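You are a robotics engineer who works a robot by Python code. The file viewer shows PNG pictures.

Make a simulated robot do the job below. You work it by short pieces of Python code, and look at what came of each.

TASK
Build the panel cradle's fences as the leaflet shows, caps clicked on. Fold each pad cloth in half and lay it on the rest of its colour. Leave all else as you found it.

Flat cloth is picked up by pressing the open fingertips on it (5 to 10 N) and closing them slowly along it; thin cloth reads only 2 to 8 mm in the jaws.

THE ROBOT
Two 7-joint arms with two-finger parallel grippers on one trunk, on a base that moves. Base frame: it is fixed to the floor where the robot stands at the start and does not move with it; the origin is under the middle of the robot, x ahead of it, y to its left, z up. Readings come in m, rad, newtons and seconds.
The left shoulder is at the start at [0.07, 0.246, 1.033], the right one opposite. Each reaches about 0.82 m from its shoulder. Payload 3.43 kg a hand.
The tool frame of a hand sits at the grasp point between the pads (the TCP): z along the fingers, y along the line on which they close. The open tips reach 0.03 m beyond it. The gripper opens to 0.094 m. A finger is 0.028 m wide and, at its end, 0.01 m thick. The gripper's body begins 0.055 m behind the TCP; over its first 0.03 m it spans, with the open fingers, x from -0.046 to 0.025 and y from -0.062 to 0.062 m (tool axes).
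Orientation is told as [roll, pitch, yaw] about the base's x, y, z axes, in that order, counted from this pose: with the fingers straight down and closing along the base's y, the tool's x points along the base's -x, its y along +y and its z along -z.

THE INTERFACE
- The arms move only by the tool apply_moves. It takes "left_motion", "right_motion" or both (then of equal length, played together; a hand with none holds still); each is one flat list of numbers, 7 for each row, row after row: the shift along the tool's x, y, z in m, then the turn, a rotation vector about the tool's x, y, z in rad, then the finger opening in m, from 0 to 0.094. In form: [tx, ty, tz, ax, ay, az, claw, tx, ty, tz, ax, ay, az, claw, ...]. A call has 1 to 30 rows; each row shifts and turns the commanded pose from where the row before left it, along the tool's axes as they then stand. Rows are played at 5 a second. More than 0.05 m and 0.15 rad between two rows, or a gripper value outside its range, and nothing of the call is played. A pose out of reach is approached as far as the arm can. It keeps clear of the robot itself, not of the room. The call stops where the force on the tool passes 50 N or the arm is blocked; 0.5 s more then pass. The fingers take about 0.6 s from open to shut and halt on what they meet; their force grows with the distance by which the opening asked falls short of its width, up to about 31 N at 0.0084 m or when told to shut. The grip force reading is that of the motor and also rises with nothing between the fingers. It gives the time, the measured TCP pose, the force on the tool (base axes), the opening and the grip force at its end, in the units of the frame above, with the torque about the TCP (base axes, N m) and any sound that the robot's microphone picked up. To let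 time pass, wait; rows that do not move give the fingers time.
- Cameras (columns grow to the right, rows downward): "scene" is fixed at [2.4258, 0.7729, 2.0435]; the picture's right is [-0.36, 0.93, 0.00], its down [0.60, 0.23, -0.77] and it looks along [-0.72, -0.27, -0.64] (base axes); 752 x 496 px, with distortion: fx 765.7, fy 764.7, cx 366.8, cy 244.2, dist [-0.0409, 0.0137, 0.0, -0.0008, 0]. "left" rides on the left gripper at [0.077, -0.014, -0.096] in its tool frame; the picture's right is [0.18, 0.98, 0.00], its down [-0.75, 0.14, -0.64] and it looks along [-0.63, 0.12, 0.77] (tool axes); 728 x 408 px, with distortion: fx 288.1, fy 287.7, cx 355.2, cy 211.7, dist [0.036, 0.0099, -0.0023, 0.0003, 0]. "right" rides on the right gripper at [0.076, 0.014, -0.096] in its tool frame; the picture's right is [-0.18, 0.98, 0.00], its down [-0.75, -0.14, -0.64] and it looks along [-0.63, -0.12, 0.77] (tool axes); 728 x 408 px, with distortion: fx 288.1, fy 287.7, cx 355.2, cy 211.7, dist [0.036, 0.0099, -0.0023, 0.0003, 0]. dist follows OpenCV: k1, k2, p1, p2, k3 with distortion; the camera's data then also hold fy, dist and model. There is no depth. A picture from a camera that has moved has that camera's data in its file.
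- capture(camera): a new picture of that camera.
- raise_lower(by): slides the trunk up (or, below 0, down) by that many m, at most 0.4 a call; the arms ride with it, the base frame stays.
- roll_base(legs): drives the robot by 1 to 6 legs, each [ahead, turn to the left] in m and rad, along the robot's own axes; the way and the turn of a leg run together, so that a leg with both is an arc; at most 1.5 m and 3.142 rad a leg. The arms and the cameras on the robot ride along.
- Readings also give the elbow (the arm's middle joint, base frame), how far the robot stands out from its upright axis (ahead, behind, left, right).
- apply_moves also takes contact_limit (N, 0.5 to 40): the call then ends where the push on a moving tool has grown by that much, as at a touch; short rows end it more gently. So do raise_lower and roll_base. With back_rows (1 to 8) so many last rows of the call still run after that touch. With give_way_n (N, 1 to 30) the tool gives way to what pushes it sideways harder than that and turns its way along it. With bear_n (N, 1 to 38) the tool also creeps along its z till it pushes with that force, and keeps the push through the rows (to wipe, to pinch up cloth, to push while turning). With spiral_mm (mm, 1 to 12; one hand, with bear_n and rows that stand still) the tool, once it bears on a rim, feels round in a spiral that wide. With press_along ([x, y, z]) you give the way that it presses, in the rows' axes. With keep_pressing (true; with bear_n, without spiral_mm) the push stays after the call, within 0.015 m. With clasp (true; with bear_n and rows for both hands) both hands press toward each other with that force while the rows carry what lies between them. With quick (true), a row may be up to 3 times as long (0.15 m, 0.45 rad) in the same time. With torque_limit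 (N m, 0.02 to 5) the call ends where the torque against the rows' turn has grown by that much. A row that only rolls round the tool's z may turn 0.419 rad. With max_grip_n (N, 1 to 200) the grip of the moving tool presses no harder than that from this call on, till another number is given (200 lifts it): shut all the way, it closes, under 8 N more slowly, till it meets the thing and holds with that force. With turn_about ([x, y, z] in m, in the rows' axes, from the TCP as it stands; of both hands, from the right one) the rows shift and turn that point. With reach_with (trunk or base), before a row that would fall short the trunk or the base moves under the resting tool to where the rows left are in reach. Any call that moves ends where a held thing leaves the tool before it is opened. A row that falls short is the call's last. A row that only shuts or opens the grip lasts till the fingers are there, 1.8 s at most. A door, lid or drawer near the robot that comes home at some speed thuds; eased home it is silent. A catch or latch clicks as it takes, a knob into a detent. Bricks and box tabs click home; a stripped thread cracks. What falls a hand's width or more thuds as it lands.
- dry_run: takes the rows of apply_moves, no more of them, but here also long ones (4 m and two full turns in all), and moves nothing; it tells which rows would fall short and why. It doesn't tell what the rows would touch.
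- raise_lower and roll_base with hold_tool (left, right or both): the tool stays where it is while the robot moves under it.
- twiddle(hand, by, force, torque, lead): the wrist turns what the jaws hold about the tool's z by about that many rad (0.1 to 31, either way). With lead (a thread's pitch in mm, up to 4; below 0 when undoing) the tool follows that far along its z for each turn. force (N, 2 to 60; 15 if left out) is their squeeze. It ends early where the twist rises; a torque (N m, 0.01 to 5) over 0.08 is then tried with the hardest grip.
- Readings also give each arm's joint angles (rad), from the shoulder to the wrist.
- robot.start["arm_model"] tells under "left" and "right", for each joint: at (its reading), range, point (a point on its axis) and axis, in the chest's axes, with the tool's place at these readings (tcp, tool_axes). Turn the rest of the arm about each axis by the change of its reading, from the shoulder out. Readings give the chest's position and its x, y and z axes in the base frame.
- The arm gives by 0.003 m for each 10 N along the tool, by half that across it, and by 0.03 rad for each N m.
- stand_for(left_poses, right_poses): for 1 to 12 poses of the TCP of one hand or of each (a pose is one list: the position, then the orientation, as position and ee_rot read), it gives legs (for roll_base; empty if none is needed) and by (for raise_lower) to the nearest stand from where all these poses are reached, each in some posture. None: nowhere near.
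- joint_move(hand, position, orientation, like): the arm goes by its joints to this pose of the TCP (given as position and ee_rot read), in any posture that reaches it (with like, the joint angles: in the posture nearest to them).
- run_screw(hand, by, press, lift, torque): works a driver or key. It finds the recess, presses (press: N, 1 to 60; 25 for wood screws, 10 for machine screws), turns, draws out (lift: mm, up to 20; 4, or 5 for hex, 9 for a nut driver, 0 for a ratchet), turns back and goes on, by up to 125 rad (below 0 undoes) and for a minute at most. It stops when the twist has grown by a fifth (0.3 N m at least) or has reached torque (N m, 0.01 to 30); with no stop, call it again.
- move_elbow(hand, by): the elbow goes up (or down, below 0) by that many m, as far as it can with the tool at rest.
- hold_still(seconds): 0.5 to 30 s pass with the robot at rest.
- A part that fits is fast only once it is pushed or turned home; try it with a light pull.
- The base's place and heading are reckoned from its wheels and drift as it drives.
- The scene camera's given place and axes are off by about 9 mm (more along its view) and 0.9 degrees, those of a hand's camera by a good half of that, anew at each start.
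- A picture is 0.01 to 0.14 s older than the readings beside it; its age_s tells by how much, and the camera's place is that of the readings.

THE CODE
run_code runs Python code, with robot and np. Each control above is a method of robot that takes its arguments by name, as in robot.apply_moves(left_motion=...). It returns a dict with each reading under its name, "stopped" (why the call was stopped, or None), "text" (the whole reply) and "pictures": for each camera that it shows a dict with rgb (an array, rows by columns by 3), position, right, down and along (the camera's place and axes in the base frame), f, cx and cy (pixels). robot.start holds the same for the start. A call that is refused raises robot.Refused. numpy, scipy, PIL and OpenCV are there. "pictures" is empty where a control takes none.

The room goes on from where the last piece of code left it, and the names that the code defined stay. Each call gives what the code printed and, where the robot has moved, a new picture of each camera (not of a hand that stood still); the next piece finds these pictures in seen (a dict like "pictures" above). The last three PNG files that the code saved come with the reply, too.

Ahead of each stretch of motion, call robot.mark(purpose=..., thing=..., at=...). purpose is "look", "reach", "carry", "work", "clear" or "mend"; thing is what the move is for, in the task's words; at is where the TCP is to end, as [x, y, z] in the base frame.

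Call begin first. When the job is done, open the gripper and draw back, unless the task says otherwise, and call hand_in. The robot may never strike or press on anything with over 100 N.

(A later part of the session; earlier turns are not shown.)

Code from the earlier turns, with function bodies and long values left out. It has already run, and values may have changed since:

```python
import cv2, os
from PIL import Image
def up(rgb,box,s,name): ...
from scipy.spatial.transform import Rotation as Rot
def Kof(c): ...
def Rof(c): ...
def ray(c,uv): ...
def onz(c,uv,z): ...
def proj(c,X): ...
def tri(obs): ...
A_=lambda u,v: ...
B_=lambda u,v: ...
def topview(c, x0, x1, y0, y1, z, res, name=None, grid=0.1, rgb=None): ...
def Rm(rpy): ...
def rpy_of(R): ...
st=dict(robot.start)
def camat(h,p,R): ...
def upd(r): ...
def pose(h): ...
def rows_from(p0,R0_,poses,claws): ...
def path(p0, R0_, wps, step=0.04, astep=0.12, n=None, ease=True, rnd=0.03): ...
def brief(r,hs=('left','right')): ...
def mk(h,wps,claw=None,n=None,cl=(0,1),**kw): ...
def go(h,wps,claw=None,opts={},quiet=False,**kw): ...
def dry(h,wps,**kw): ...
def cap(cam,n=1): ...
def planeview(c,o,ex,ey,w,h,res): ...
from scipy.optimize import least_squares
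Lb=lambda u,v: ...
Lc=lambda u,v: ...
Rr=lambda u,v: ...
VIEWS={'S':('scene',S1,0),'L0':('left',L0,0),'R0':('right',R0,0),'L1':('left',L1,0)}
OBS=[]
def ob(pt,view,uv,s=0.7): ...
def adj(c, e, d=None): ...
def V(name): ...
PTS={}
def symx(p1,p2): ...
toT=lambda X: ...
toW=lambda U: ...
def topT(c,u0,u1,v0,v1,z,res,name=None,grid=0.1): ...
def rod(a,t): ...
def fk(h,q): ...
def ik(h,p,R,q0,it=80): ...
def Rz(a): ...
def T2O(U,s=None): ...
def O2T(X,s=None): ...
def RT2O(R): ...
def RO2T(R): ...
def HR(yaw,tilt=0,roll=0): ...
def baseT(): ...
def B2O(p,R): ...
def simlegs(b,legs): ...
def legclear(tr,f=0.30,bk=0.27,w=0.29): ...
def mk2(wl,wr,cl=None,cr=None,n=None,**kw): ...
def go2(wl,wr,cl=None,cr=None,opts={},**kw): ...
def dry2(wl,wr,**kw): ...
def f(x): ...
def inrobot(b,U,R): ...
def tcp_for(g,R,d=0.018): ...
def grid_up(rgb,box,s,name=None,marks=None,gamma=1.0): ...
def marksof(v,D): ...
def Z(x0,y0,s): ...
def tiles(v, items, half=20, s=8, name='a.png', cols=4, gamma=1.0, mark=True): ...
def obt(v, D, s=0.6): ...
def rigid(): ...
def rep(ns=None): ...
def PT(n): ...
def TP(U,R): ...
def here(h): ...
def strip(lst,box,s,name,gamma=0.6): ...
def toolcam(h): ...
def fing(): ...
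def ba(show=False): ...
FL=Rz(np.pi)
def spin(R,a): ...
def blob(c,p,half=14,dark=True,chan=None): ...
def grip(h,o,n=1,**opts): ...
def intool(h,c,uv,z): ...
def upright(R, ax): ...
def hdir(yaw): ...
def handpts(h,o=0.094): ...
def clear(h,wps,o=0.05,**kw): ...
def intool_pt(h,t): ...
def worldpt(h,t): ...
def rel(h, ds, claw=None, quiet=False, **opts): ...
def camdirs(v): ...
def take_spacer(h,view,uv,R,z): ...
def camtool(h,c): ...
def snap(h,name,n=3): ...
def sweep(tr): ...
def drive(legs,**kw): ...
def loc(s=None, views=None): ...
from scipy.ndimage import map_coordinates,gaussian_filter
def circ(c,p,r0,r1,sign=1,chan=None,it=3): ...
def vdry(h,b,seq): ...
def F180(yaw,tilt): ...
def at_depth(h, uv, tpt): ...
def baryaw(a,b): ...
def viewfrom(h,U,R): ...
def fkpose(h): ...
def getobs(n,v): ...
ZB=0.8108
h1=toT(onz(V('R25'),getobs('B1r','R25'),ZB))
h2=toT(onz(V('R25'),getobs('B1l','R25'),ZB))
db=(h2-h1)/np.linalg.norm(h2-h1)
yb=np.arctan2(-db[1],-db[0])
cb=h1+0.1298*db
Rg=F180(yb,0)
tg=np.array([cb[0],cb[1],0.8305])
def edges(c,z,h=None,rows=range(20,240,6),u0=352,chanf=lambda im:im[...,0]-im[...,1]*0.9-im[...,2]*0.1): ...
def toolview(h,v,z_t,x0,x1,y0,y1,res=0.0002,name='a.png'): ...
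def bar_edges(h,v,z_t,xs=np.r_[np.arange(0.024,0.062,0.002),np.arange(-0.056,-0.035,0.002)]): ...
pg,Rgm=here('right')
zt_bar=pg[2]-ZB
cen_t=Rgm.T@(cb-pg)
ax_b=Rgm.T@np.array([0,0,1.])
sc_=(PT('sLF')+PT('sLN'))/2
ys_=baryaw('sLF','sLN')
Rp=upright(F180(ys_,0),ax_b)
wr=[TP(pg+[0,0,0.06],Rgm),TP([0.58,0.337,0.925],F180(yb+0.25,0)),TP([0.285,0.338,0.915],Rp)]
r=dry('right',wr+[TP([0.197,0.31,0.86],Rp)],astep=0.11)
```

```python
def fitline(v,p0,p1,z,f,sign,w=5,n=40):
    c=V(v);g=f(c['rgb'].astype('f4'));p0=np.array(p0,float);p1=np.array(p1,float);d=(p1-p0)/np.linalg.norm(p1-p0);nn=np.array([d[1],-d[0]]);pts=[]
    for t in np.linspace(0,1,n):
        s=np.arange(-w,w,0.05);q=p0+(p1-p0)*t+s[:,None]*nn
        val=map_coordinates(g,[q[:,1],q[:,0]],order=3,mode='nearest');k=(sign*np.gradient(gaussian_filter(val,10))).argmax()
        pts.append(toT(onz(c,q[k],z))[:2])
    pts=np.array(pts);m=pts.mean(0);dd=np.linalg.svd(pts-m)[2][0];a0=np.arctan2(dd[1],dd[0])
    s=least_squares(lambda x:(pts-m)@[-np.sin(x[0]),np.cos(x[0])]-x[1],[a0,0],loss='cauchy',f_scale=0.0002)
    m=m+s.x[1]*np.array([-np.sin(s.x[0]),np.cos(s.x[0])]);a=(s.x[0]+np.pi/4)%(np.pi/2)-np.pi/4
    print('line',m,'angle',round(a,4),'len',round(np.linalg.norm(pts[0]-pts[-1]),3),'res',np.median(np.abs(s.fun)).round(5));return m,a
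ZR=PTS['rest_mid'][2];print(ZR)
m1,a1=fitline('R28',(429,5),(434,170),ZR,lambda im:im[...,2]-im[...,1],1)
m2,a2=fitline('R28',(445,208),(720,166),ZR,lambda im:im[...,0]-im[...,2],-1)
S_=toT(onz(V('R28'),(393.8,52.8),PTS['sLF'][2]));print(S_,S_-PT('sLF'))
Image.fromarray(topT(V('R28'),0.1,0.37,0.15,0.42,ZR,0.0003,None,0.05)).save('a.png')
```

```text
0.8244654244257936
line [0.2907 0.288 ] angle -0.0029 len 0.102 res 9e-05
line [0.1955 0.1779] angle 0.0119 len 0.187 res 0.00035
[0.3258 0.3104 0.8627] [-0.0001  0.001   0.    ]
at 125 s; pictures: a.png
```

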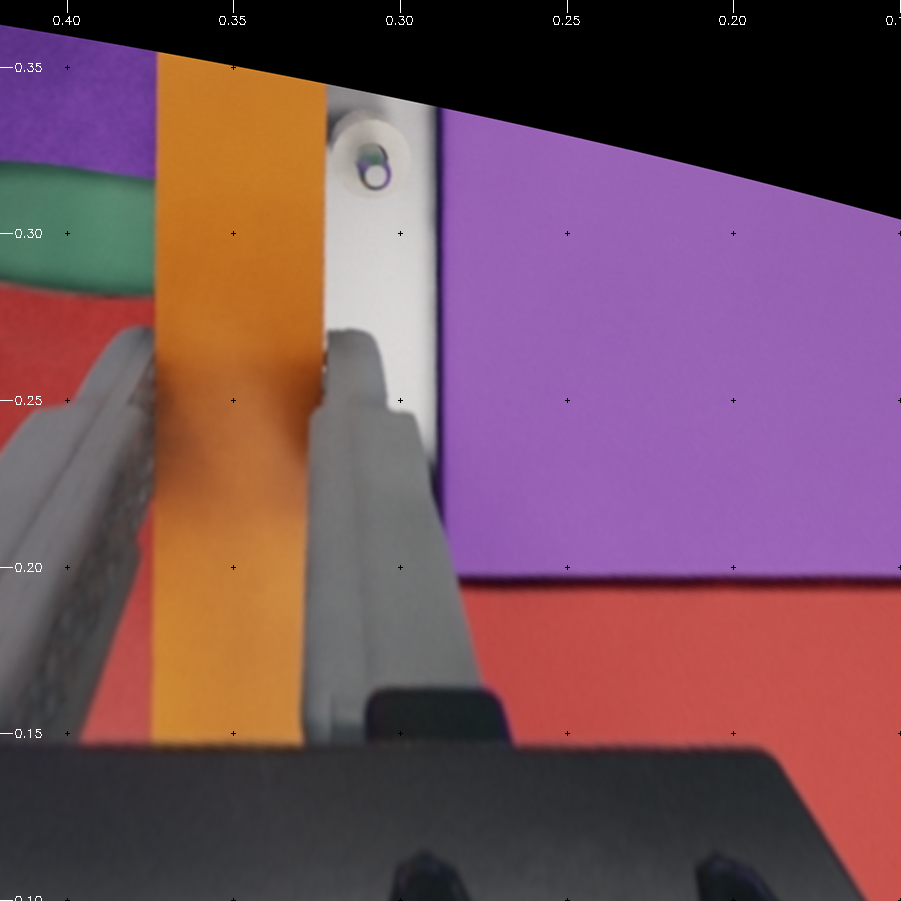

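```python
ys_=-0.0025
Rp=upright(F180(ys_-0.001,0),ax_b)
cT=S_-0.1298*hdir(ys_);tp=np.array([cT[0],cT[1],0.8995])-Rp@np.array([0.0004,0,0])
go('right',[TP(tp,Rp)],step=0.03)
p,R=here('right');print(p-tp,Rot.from_matrix(R@Rp.T).as_rotvec())
snap('right','R29')
c=V('R29');q=proj(c,toW([[0.25,0.288,ZR],[0.14,0.288,ZR],[0.196,0.25,ZR],[0.196,0.17,ZR]]));print(q)
Image.fromarray(topT(V('R29'),0.04,0.30,0.17,0.42,ZR,0.0003,None,0.05)).save('a.png')
Sx=cap('scene',3);VIEWS['Sx']=('scene',Sx,0)
grid_up(Sx['rgb'],(490,170,620,290),8,'b.png');
```

```text
t 126.8 stopped: None
  right [0.9028 0.6883 0.8993] [-0.002 -0.002  2.749] F [1.1, -0.2, -1.2] T [0.05, 0.13, -0.02] open 0.0312 gf 30.8
  > right joints allow a turn about the tool's z of: [4.189, -1.745]
[-0.      0.0005 -0.0002] [-0.002   0.002   0.0054]
[[376.3519  13.3418]
 [396.6768 191.4981]
 [451.4176 107.1914]
 [602.077   76.3913]]
at 127 s; pictures: scene, right, a.png, b.png
```

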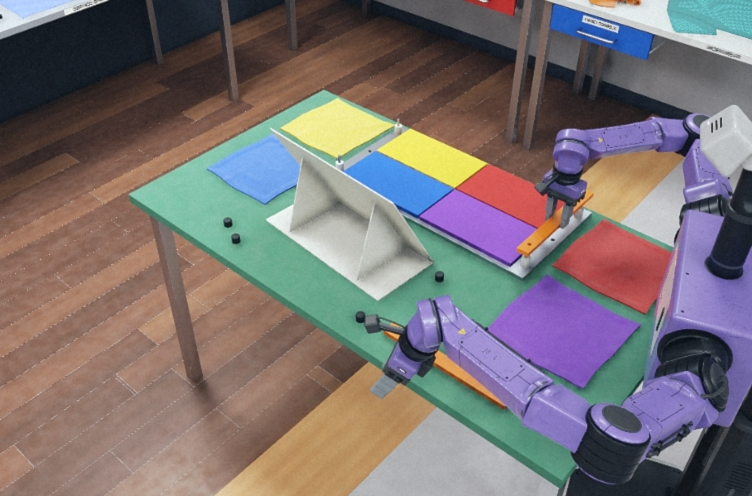

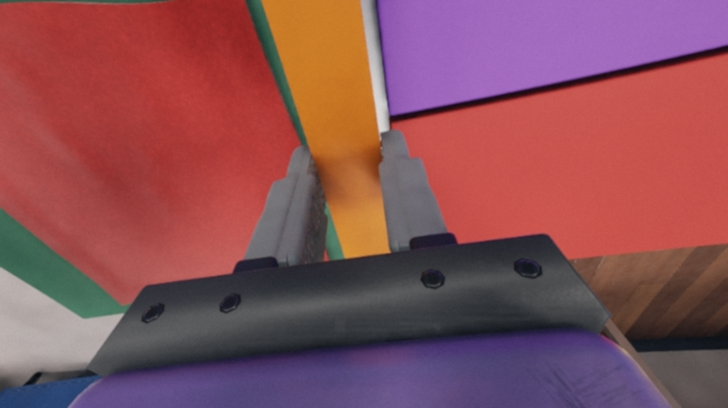

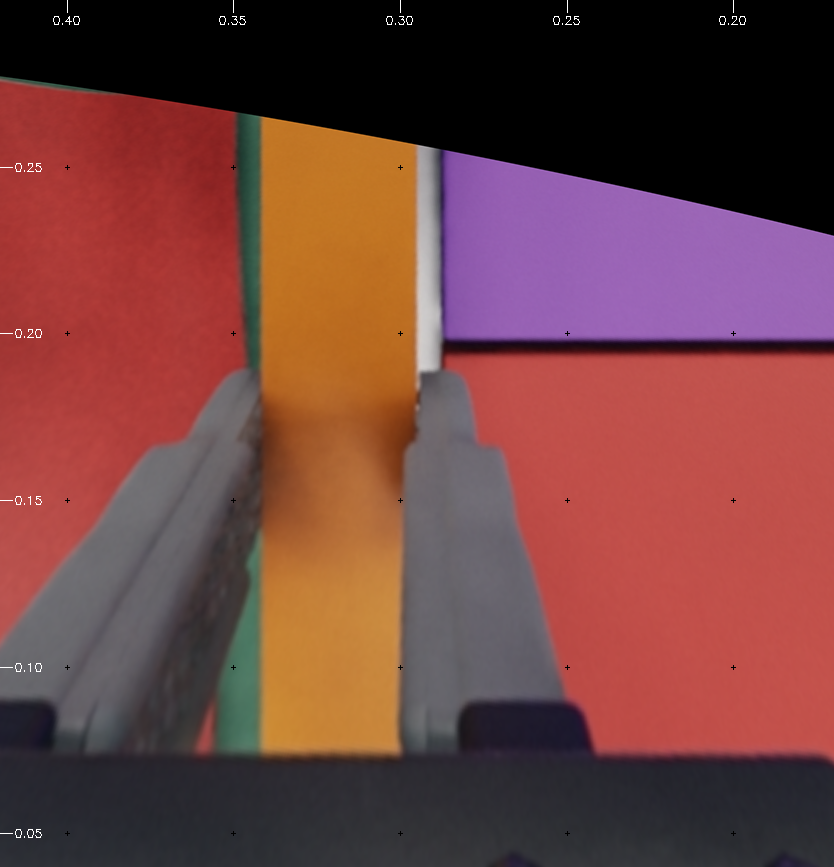

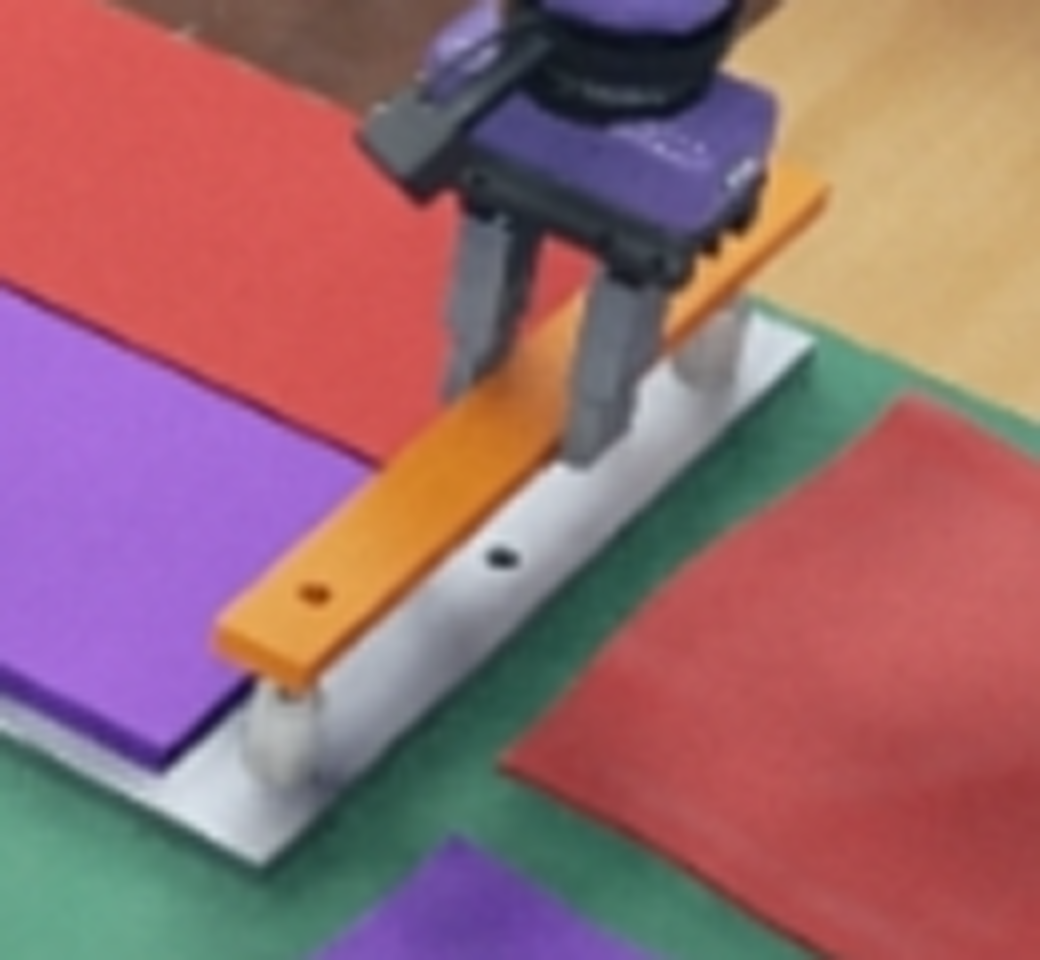

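```python
def fitT(v,U0,U1,f,sign,**kw):
    q=proj(V(v),toW([U0,U1]));return fitline(v,q[0],q[1],U0[2],f,sign,**kw)
pur=lambda im:im[...,2]
print('R28');fitT('R28',[0.33,0.288,ZR],[0.245,0.288,ZR],pur,1,w=4);fitT('R28',[0.195,0.27,ZR],[0.195,0.13,ZR],lambda im:im[...,0],-1,w=4);fitT('R28',[0.197,0.27,ZR],[0.197,0.13,ZR],pur,1,w=4)
print('R29');fitT('R29',[0.25,0.2875,ZR],[0.203,0.2875,ZR],pur,1,w=4);fitT('R29',[0.195,0.28,ZR],[0.195,0.14,ZR],lambda im:im[...,0],-1,w=4);fitT('R29',[0.197,0.28,ZR],[0.197,0.14,ZR],pur,1,w=4)
print(rpy_of(here('right')[1]@FL))
hole=intool_pt('right',np.array([0.1302,0,0.0191]));print(hole)
print('scene hole',proj(V('S'),toW([PT('sLF')[0],PT('sLF')[1],hole[2]])),blob(V('Sx'),Z(490,170,8)(314,594),half=4,chan=0))
```

```text
R28
line [0.2917 0.2874] angle -0.0002 len 0.085 res 8e-05
line [0.1933 0.1963] angle -0.0005 len 0.141 res 6e-05
line [0.1972 0.1969] angle -0.0001 len 0.14 res 4e-05
R29
line [0.228  0.2868] angle 0.0094 len 0.047 res 4e-05
line [0.194  0.2055] angle -0.0 len 0.141 res 4e-05
line [0.198  0.2062] angle -0.0006 len 0.14 res 2e-05
[0.002  0.002  0.0019]
[0.3258 0.3115 0.8799]
scene hole [[528.4938 243.7103]] (array([528.9007, 243.8335]), array([3.2027, 4.6789]))
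at 127 s; pictures: none, as the robot has not moved
```

```python
p,R=here('right')
rows=list(R.T@np.array([0.0005,-0.0012,-0.0015]))+list(R.T@np.array([0,0,-0.003]))+[0]
for d in [-0.002]*4+[-0.004]*5: rows+=list(R.T@np.array([0,0,d]))+[0,0,0,0]
r=upd(robot.apply_moves(right_motion=[float(x) for x in rows],contact_limit=7));brief(r,('right',));print(here('right')[0])
Sx=cap('scene',2);grid_up(Sx['rgb'],(490,170,620,290),8,'b.png');
```

```text
t 129.4 stopped: None
  right [0.9021 0.6867 0.8701] [-0.002 -0.003  2.747] F [0.5, 0.5, 2.1] T [-0.06, -0.25, -0.01] open 0.0312 gf 31.6
  > right joints allow a turn about the tool's z of: [4.014, -1.92]
[0.1956 0.3094 0.8701]
at 129 s; pictures: scene, right, b.png
```

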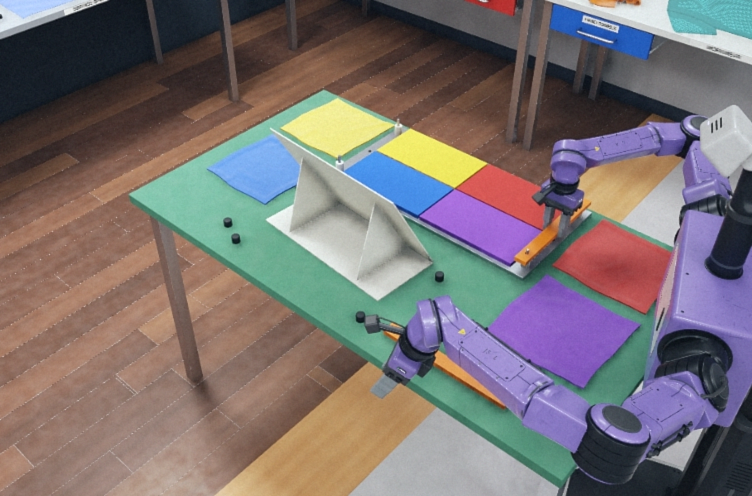

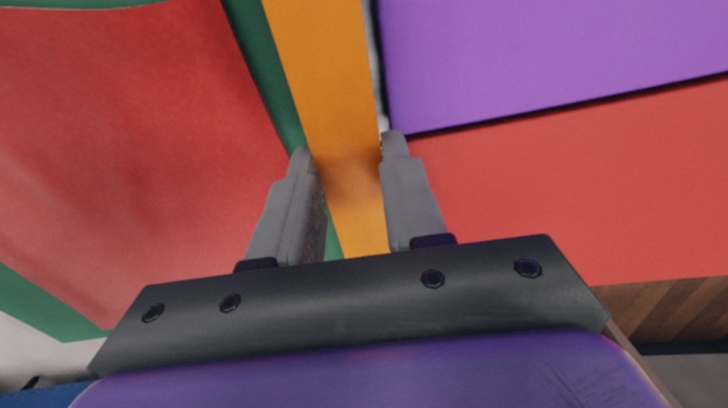

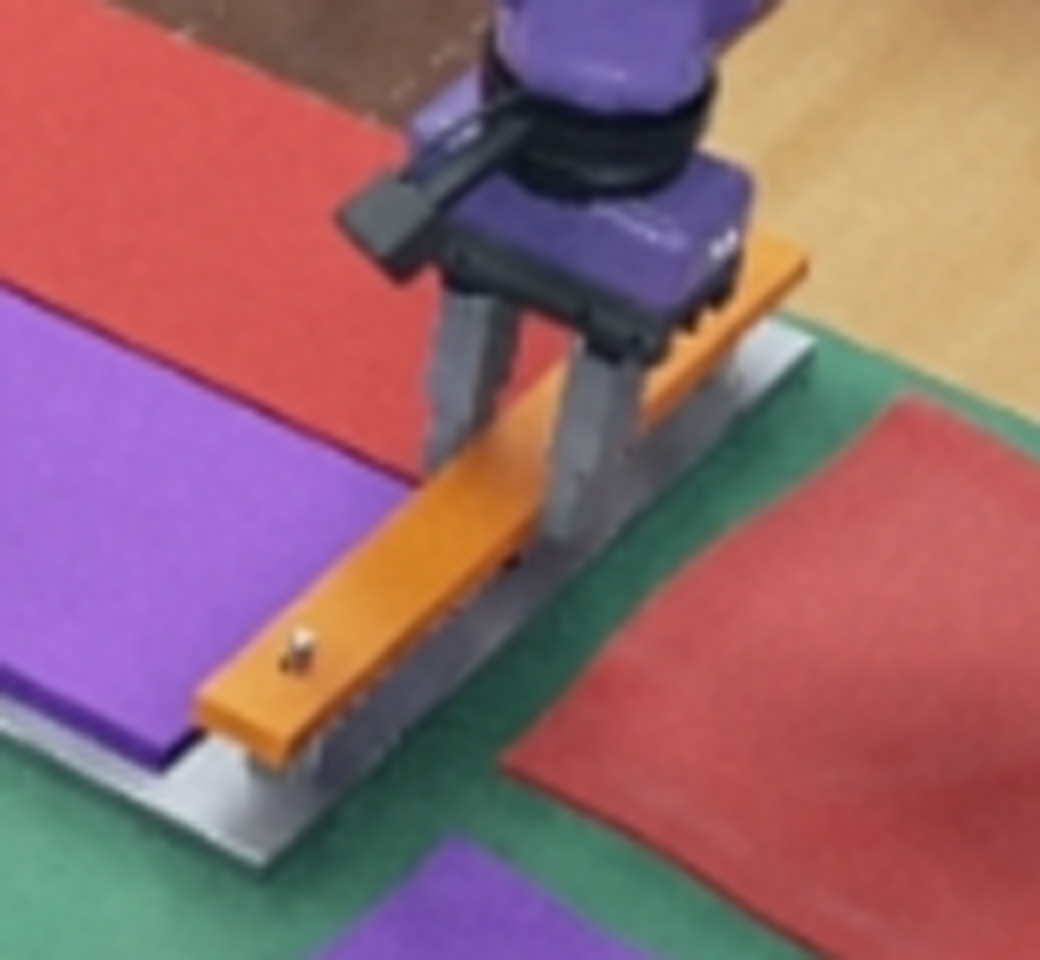

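```python
robot.mark(purpose='clear',thing='fence bar',at=list(T2O(here('right')[0]+[0,0,0.06])))
rel('right',[[0,0,0]],claw=0.052,quiet=True)
ZK=PTS['K4'][2];print(ZK,PT('K2'),PT('t1'))
def cap_tcp(top,R,dz=0.0095,x=-0.005): return np.array(top)-[0,0,dz]-R@np.array([x,0,0.03])
yk=-np.pi/2+0.1;Rk=F180(yk,0.46);tk=cap_tcp(PT('K2'),Rk)
pr,Rr_=here('right')
wl=[TP([0.80,0.25,0.93],F180(yk+0.1,0.46)),TP(tk+[0,0.01,0.045],Rk)]
wr=[TP(pr+[0,0,0.045],Rr_),TP([0.30,0.30,0.96],F180(-0.35,0))]
print(clear('left',wl+[TP(tk,Rk)]))
r=dry2(wl+[TP(tk,Rk)],wr,rnd=0.015)
if 'short' not in r['text']:
    robot.mark(purpose='reach',thing='cap',at=list(T2O(tk)))
    go2(wl,wr,0.042,0.052,rnd=0.015)
    snap('left','L30');snap('right','R30',2)
    tiles('L30',dict(K2=PTS['K2']),half=36,s=8,name='a.png')
    Sx=cap('scene',2);grid_up(Sx['rgb'],(490,170,620,290),8,'b.png');
```

```text
0.814853582859943 [0.7176 0.1214 0.8151] [ 0.0007 -0.675   0.7959]
[0.32, 0.285, 0.251, 0.218, 0.186, 0.157, 0.128, 0.104, 0.09, 0.085]
10 rows; every row is in reach
t 132.5 stopped: None
  left [1.3186 0.3294 0.879 ] [0.    0.454 1.283] F [-0.3, -0.5, 0.0] T [0.04, -0.05, 0.04] open 0.0424 gf 0.1
  right [0.9948 0.638  0.9605] [0.    0.005 2.395] F [0.2, 0.0, -0.6] T [0.03, 0.03, -0.02] open 0.0523 gf 0.0
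  > left joints allow a turn about the tool's z of: [0.698, -6.109]
  > right joints allow a turn about the tool's z of: [3.665, -2.269]
at 133 s; pictures: scene, right, left, a.png, b.png
```

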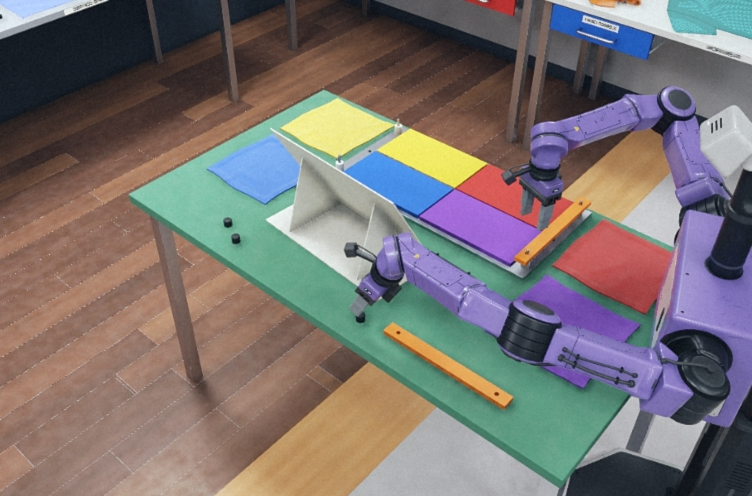

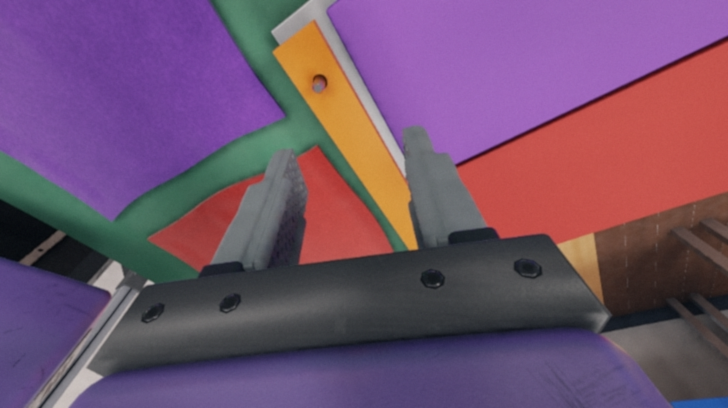

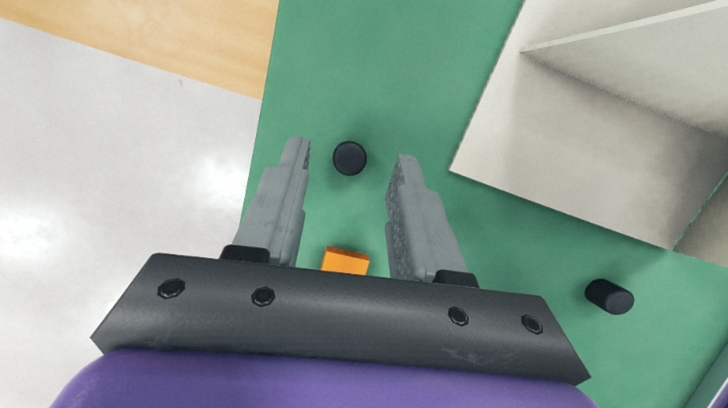

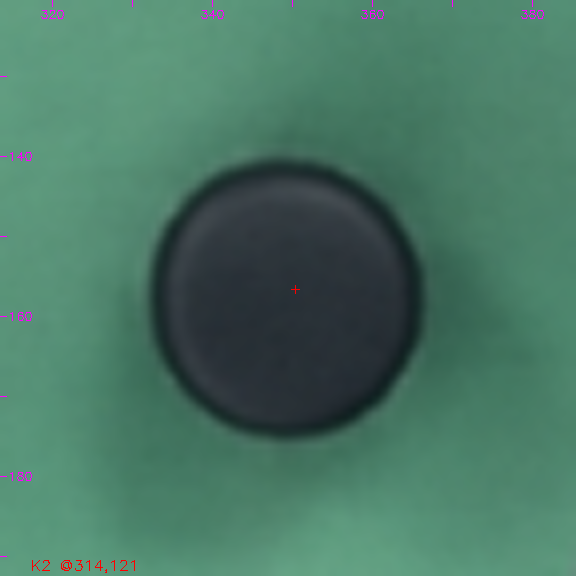

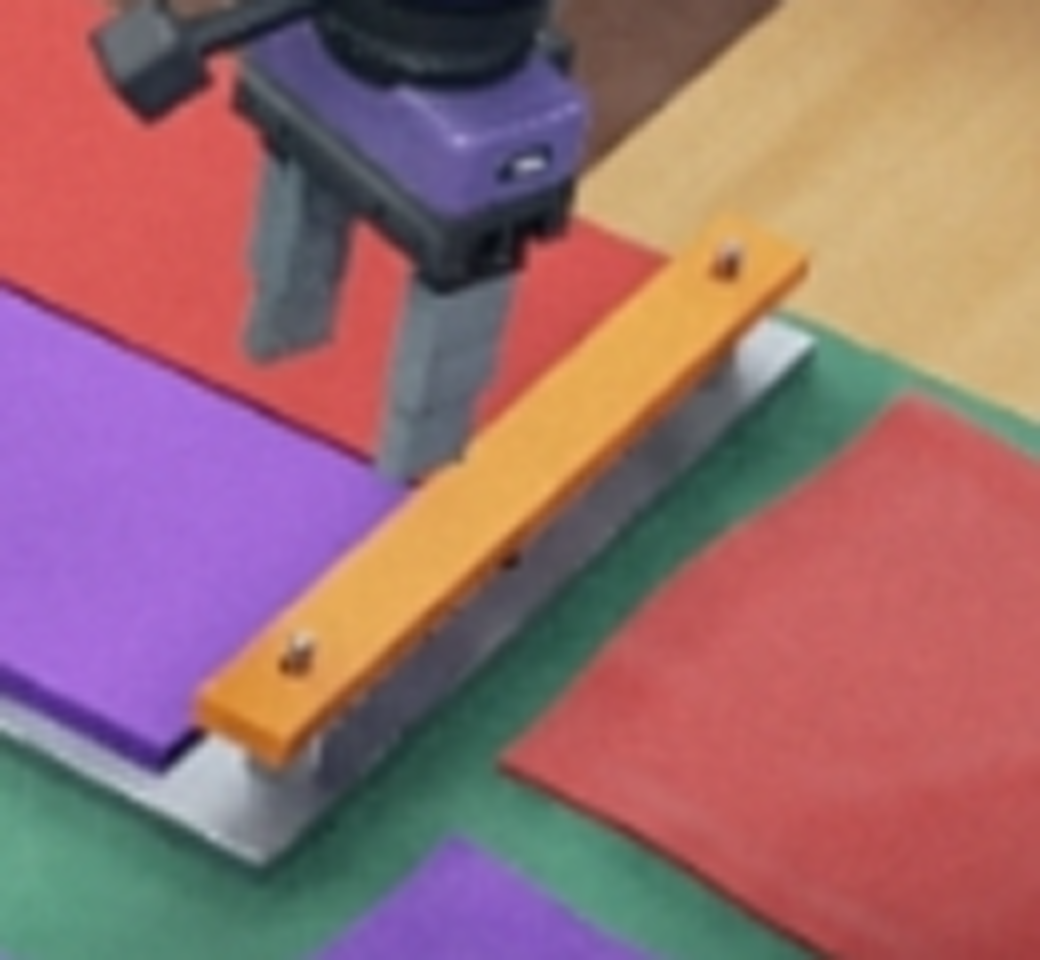

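```python
uv,rr,e=circ(V('L30'),(349.5,157.7),14,21,chan=1);print(uv,rr,e)
Kt=toT(onz(V('L30'),uv,ZK-0.001));Kt[2]=ZK;tk=cap_tcp(Kt,Rk)
go('left',[TP(tk+[0,0,0.018],Rk),TP(tk,Rk)],0.04,step=0.018,rnd=0.008);print(here('left')[0]-tk)
snap('left','L31',2);c=V('L31');uv2,rr2,e=circ(c,proj(c,toW(Kt))[0],19,27,chan=1);print(uv2,rr2,e,intool('left',c,uv2,ZK-0.001))
grip('left',0.0)
snap('left','L32',3);c=V('L32')
ktop_l=intool('left',V('L31'),uv2,ZK-0.001)*[1,0,1];kax_l=here('left')[1].T@np.array([0,0,1.])
a=tiles('L31',dict(K2=uv2),half=36,s=8,name=None);b=tiles('L32',dict(K2=uv2),half=36,s=8,name=None,gamma=0.6);Image.fromarray(np.hstack([a,b])).save('a.png')
```

```text
[349.2331 157.9042] 17.329700950659262 0.058138997727764874
t 133.9 stopped: None
  left [1.3151 0.3208 0.8341] [-0.002  0.468  1.272] F [-0.1, -0.7, -0.6] T [0.04, 0.0, 0.03] open 0.0395 gf 0.0
  > left joints allow a turn about the tool's z of: [0.524, -6.109]
[ 0.0003 -0.0007 -0.0004]
[349.8284 182.4682] 22.51178065896707 0.2101359552698483 [-0.0018  0.0003  0.0218]
t 134.4 stopped: None
  left [1.3152 0.3207 0.8341] [-0.002  0.468  1.272] F [-0.2, -0.8, -0.2] T [0.06, -0.05, 0.05] open 0.0208 gf 30.9
  > left joints allow a turn about the tool's z of: [0.524, -6.109]
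at 134 s; pictures: scene, left, a.png
```

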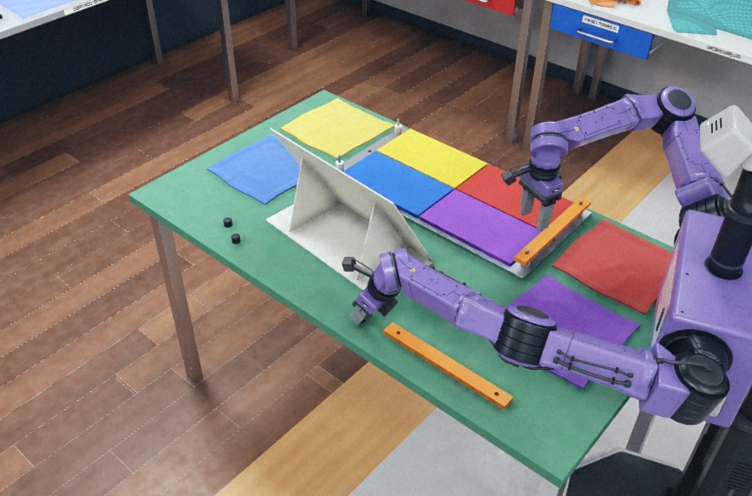

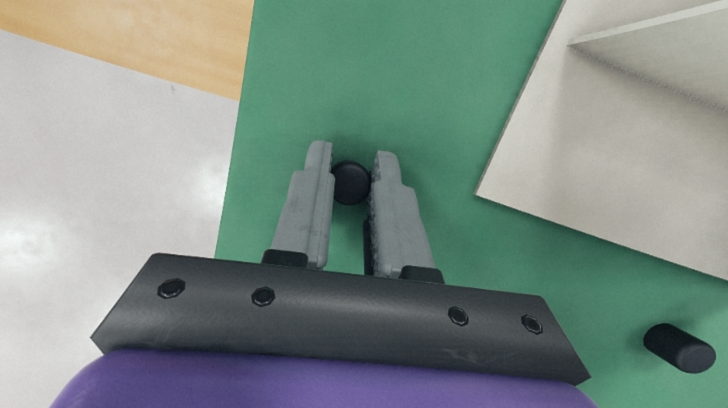

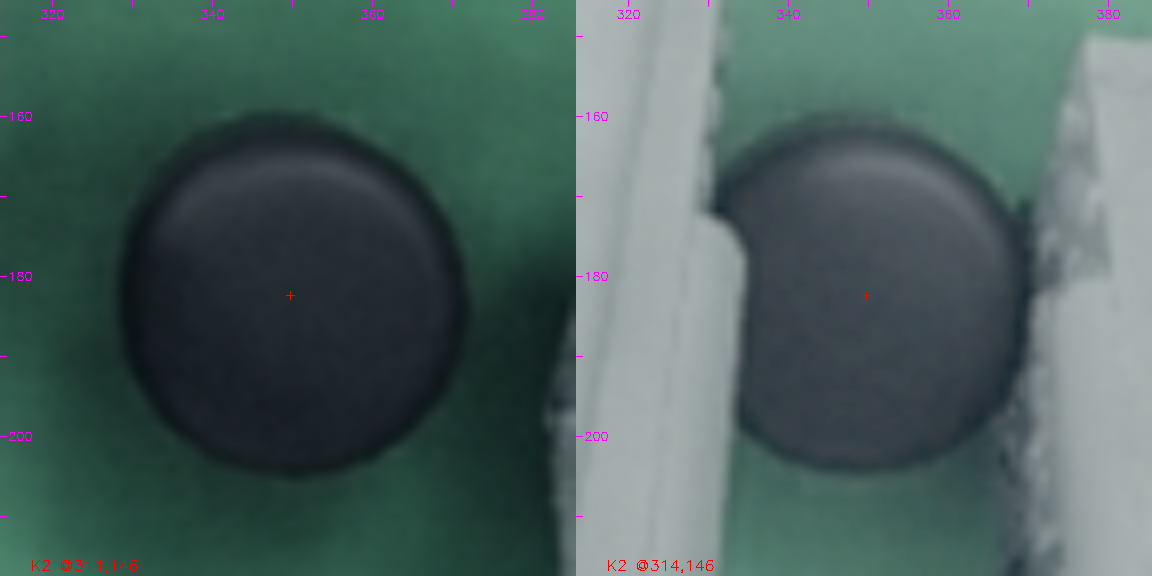

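```python
yb=baryaw('B2r','B2l');cb=(PT('B2r')+PT('B2l'))/2;print(yb,cb)
p0,R0h=here('left')
wl=[TP(p0+[0.005,0.01,0.05],R0h),TP([0.82,0.22,0.93],F180(yk+0.15,0.46)),TP([0.96,0.40,0.95],F180(-np.pi/2+0.4,0.45))]
Uv=np.array([0.698,0.315,0.94]);Rv=F180(yb,0.35)
wr=[TP([0.42,0.31,0.96],F180(-0.9,0.1)),TP(Uv,Rv)]
r=dry2(wl,wr+[TP([cb[0],cb[1],0.83],F180(yb,0))])
if 'short' not in r['text']:
    robot.mark(purpose='reach',thing='fence bar',at=list(T2O([cb[0],cb[1],0.83])))
    go2(wl,wr,None,0.052)
    snap('right','R33');snap('left','L33')
    tiles('R33',{n:PTS[n] for n in('B2l','B2r')},half=14,s=10,name='a.png')
    tiles('L33',dict(K2=uv2),half=36,s=8,name='b.png')
```

```text
-1.5671414270266462 [0.7001 0.3481 0.81  ]
16 rows; every row is in reach
t 137.6 stopped: None
  left [1.6421 0.4772 0.9512] [0.    0.445 1.574] F [-0.2, -0.6, -0.7] T [0.0, -0.03, 0.03] open 0.0208 gf 31.0
  right [1.3673 0.4976 0.9389] [0.002 0.349 1.18 ] F [0.6, -0.9, 0.8] T [0.16, 0.1, -0.02] open 0.0523 gf 0.1
  > left joints allow a turn about the tool's z of: [0.698, -6.283]
  > right joints allow a turn about the tool's z of: [2.094, -1.571]
at 138 s; pictures: scene, right, left, a.png, b.png
```

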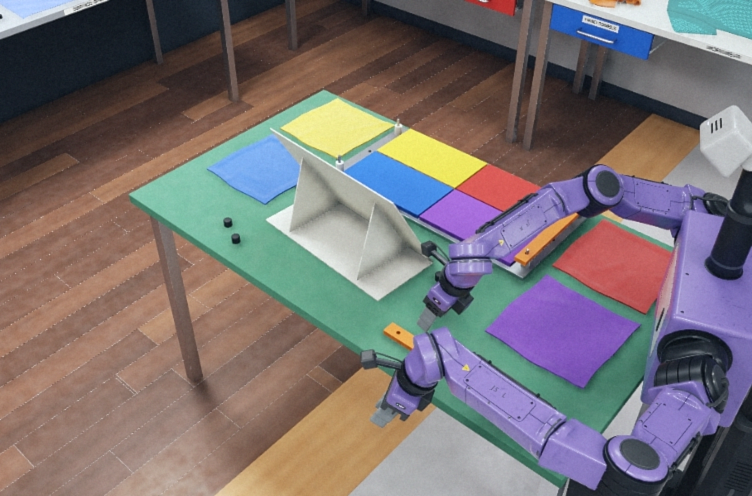

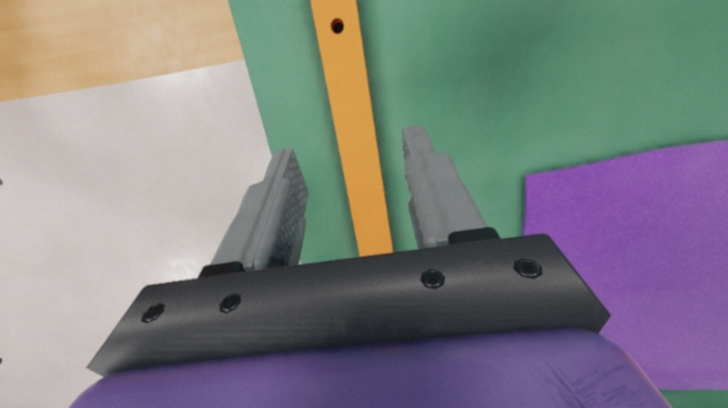

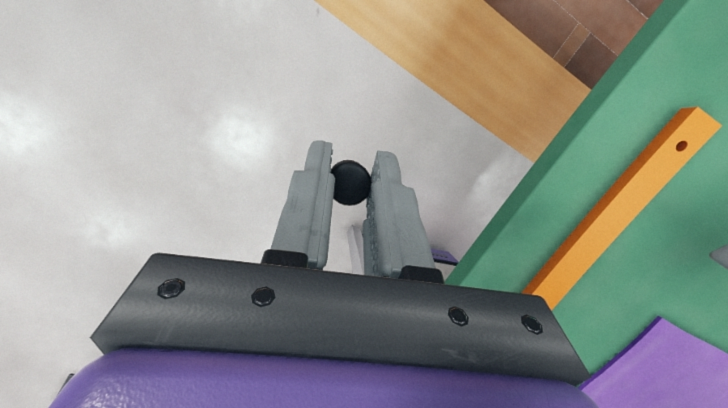

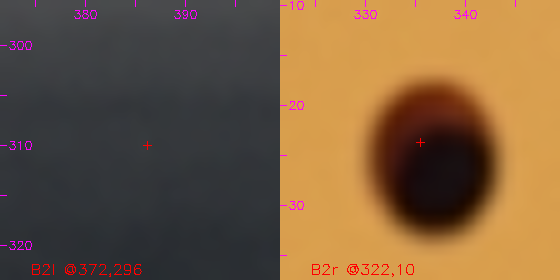

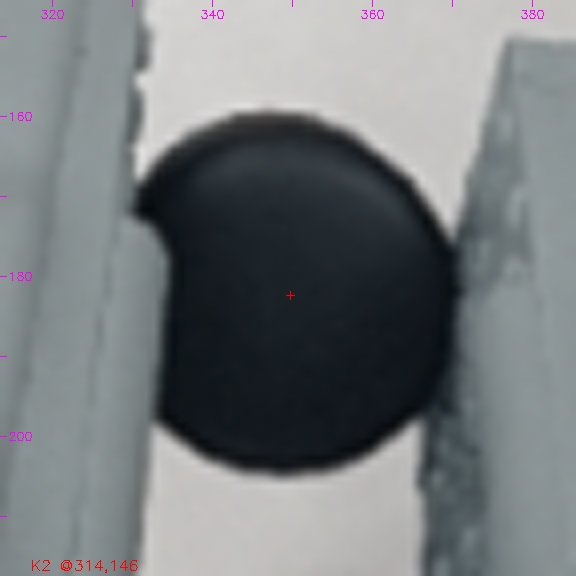

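```python
q,rr,e=circ(V('R33'),(336.8,25.4),4.5,10,chan=1);print(q,rr,e);ob('B2r','R33',q,0.3)
h1=toT(onz(V('R33'),q,ZB));print(h1-PT('B2r'))
org=lambda im:im[...,0]-im[...,2]
ma,aa=fitT('R33',h1+[0.016,0.0,0],h1+[0.015,0.18,0],org,1,w=4);mb,ab=fitT('R33',h1+[-0.016,0.0,0],h1+[-0.017,0.18,0],org,-1,w=4)
yb=-np.pi/2+(aa+ab)/2;cb=h1-0.1298*hdir(yb);print(yb,cb,(ma+mb)/2)
if abs(yb+1.567)<0.015:
    Rg=F180(yb,0);tg=np.array([cb[0],cb[1],0.8308])
    go('right',[TP(tg+[0,0,0.04],Rg),TP(tg,Rg)],0.052,step=0.03,rnd=0.02,astep=0.1)
    print(here('right')[0]-tg)
    snap('right','R34',2);pg,Rgm=here('right');zt_bar=pg[2]-ZB;e0=bar_edges('right','R34',zt_bar)
    if abs(e0[:,0].mean())<0.004:
        grip('right',0.0);snap('right','R35',2);pg,Rgm=here('right');e1=bar_edges('right','R35',zt_bar)
        cen_t=Rgm.T@(cb-pg);ax_b=Rgm.T@np.array([0,0,1.]);print(cen_t,ax_b,st['right_joint angles'])
```

```text
[336.824   25.3911] 6.902765766869765 0.060831927502184246
[-0.0007  0.0013  0.0006]
line [0.7162 0.3022] angle -0.0033 len 0.18 res 4e-05
line [0.6836 0.3021] angle -0.0015 len 0.18 res 4e-05
-1.5732004640936958 [0.7002 0.3498 0.8108] [0.6999 0.3021]
t 139.5 stopped: None
  right [1.3841 0.5299 0.8315] [-0.002  0.     1.171] F [0.7, -0.5, 0.6] T [0.09, 0.08, -0.01] open 0.0523 gf 0.1
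  > right joints allow a turn about the tool's z of: [2.094, -3.84]
[0.0006 0.0001 0.0007]
-1 30 [-0.0157 -0.0029] 2.0227096695891143e-05
1 30 [ 0.0166 -0.007 ] 1.863766565002138e-05
t 140.4 stopped: None
  right [1.3843 0.5297 0.8314] [-0.002  0.     1.171] F [-0.2, 0.0, 1.1] T [0.08, 0.04, 0.01] open 0.0312 gf 30.7
  > right joints allow a turn about the tool's z of: [2.094, -3.84]
-1 30 [-0.0162 -0.0008] 2.7348174148877566e-05
1 28 [ 0.016  -0.0025] 4.0219637430954566e-05
[0.     0.0009 0.0206] [ 0.    -0.002 -1.   ] [1.721, -0.375, 1.218, 0.723, 1.457, 1.695, 0.862]
at 140 s; pictures: scene, right
```

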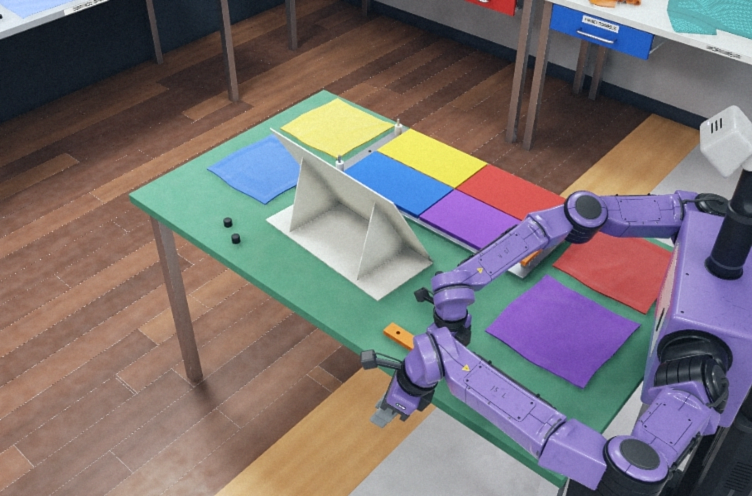

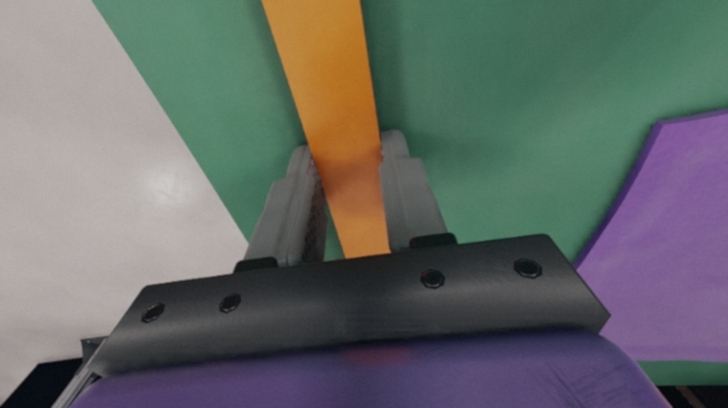

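```python
robot.mark(purpose='carry',thing='fence bar',at=list(T2O([0.196,-0.305,0.872])))
r=upd(robot.raise_lower(by=0.085));brief(r)
b=baseT()
wr=[B2O([0.42,-0.04,0.93],F180(-np.pi/2-0.17,0))];wl=[B2O([0.44,0.40,0.97],F180(-0.05,0.468))]
r=dry2(wl,wr,astep=0.11)
if 'short' not in r['text']:
    go2(wl,wr,astep=0.11)
    print(st['stands out'],st['right_elbow'],st['left_elbow'],st['chest position'])
    legs=[(-0.27,-0.337),(0,-1.571),(0.35,0),(0.63,1.59),(1.45,0)]
    tr=simlegs(baseT(),legs+[(0.55,1.571),(0.48,0),(0,1.6)]);print(tr[::40]);sweep(tr)
```

```text
t 142.1 stopped: None
  left [1.6428 0.4765 1.0354] [0.    0.445 1.574] F [-0.3, -0.3, -1.0] T [-0.05, -0.05, 0.06] open 0.0208 gf 31.4
  right [1.3841 0.5295 0.9155] [-0.002  0.     1.171] F [0.2, -0.7, -1.6] T [0.09, 0.03, -0.02] open 0.0312 gf 31.3
14 rows; every row is in reach
t 145.4 stopped: None
  left [1.6312 0.5971 0.9701] [-0.002  0.464  1.466] F [0.2, -0.2, -0.7] T [-0.04, 0.01, 0.03] open 0.0208 gf 30.6
  right [1.1934 0.6432 0.9308] [-0.005  0.002 -0.229] F [0.9, -0.6, -0.7] T [0.1, 0.13, -0.03] open 0.0312 gf 30.8
  > left joints allow a turn about the tool's z of: [0.873, -5.236]
  > right joints allow a turn about the tool's z of: [0.349, -5.585]
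[0.48, 0.27, 0.6, 0.42] [0.884, 0.752, 1.195] [1.784, 0.973, 1.055] [1.2578, 1.0577, 1.1161]
[[ 0.3811  0.7908 -1.2355]
 [ 0.3365  1.0558 -1.5725]
 [ 0.3365  1.0558 -3.1435]
 [-0.0135  1.0565 -3.1435]
 [-0.4105  0.6534 -1.5535]
 [-0.3854 -0.7964 -1.5535]
 [-0.0292 -1.1404  0.0175]
 [ 0.4508 -1.132   0.0175]
 [ 0.4508 -1.132   1.6175]]
stand clearance 0.187 extent [-0.9051 -1.639 ] [1.0054 1.4826] lowest 0.8985874361579461
at 145 s; pictures: scene, right, left
```

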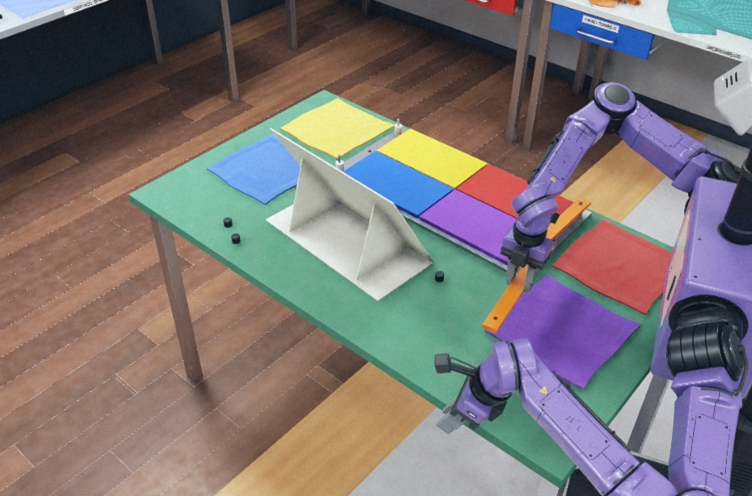

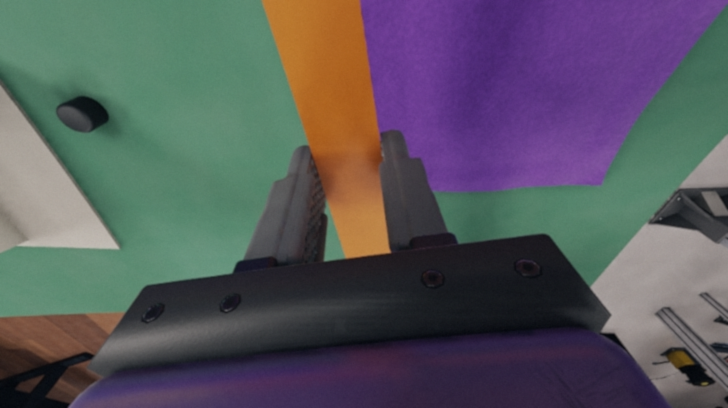

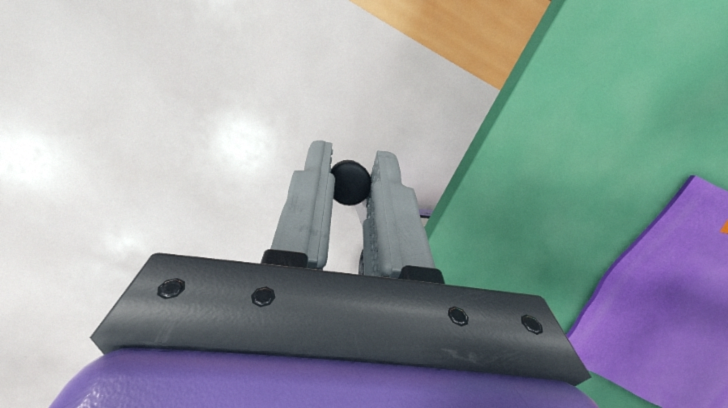

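```python
bR=np.array([0.385,-0.785,np.pi/2+0.2])
vdry('right',bR,[([0.27,-0.34,0.915],F180(0,0)),([0.196,-0.304,0.90],F180(0,0)),([0.196,-0.304,0.87],F180(0,0))])
r=drive(legs)
snap('right','R36',2);snap('left','L36',2)
```

```text
right every row is in reach
t 163.7 stopped: None
  > cut short: leg 4
stand 6 [-0.3913 -0.7866 -1.5515] [-0.0599, -0.1039, 1.1161]
at 164 s; pictures: scene, right, left
```

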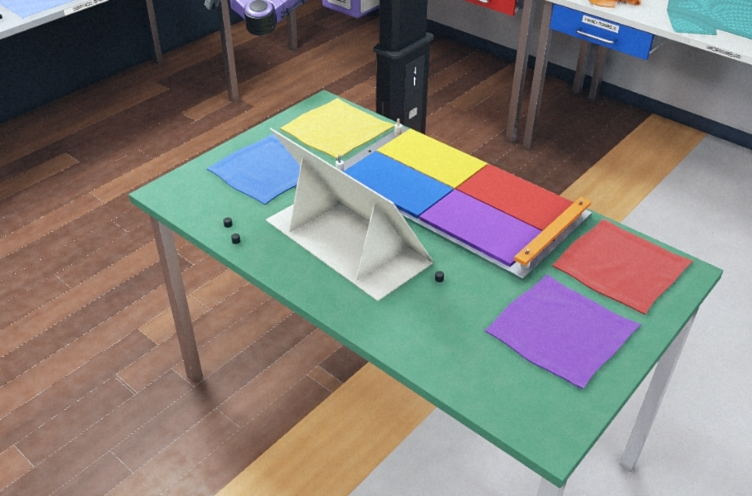

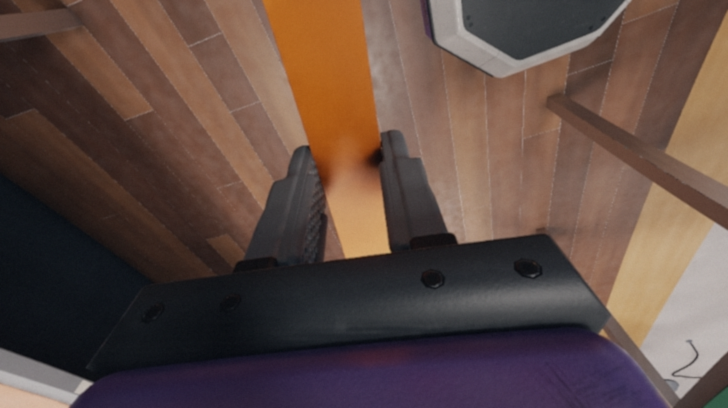

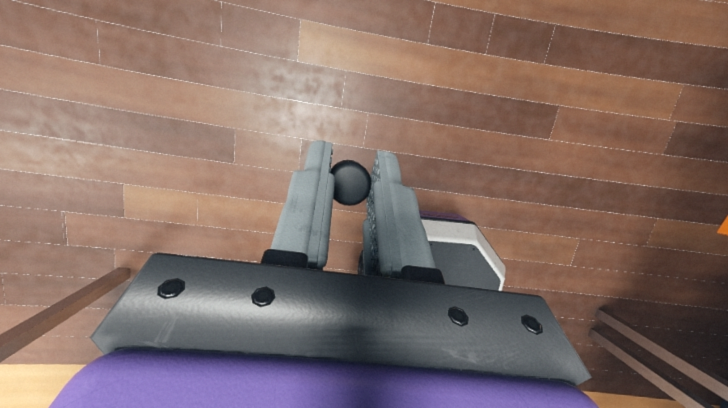

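```python
print(toT(onz(V('L36'),(128,272),0)),toT(onz(V('R36'),(552,102),0)),toT(onz(V('R36'),(75,15),0)))
lg=toT(onz(V('L36'),(128,272),0));lg2=toT(onz(V('R36'),(552,102),0))
if abs(lg2[0]-0.05)<0.06 and abs(lg2[1]+0.625)<0.06:
    legs=[(0.535,1.555),(0.435,0),(0,1.571)]
    tr=simlegs(baseT(),legs);print(tr[::40]);sweep(tr)
    r=drive(legs)
    snap('right','R37',3);snap('left','L37',3)
    a=grid_up(VIEWS['L37'][1]['rgb'],(0,0,728,408),2,'a.png',marksof('L37',PTS));a=grid_up(VIEWS['R37'][1]['rgb'],(0,0,728,408),2,'b.png',marksof('R37',PTS))
```

```text
[ 0.7266 -0.6555  0.    ] [ 0.0821 -0.6498  0.    ] [-0.6243 -1.9739  0.    ]
[[-0.3913 -0.7866 -1.5515]
 [-0.0461 -1.1241  0.0035]
 [ 0.3889 -1.1225  0.0035]
 [ 0.3889 -1.1225  1.5745]]
stand clearance 0.185 extent [-0.8048 -1.6201] [ 0.9425 -0.4685] lowest 0.8987522403943463
t 173.8 stopped: None
  > cut short: leg 1
stand 7 [ 0.3858 -1.1413  1.5195] [0.5168, -0.7238, 1.1161]
at 174 s; pictures: scene, right, left, a.png, b.png
```

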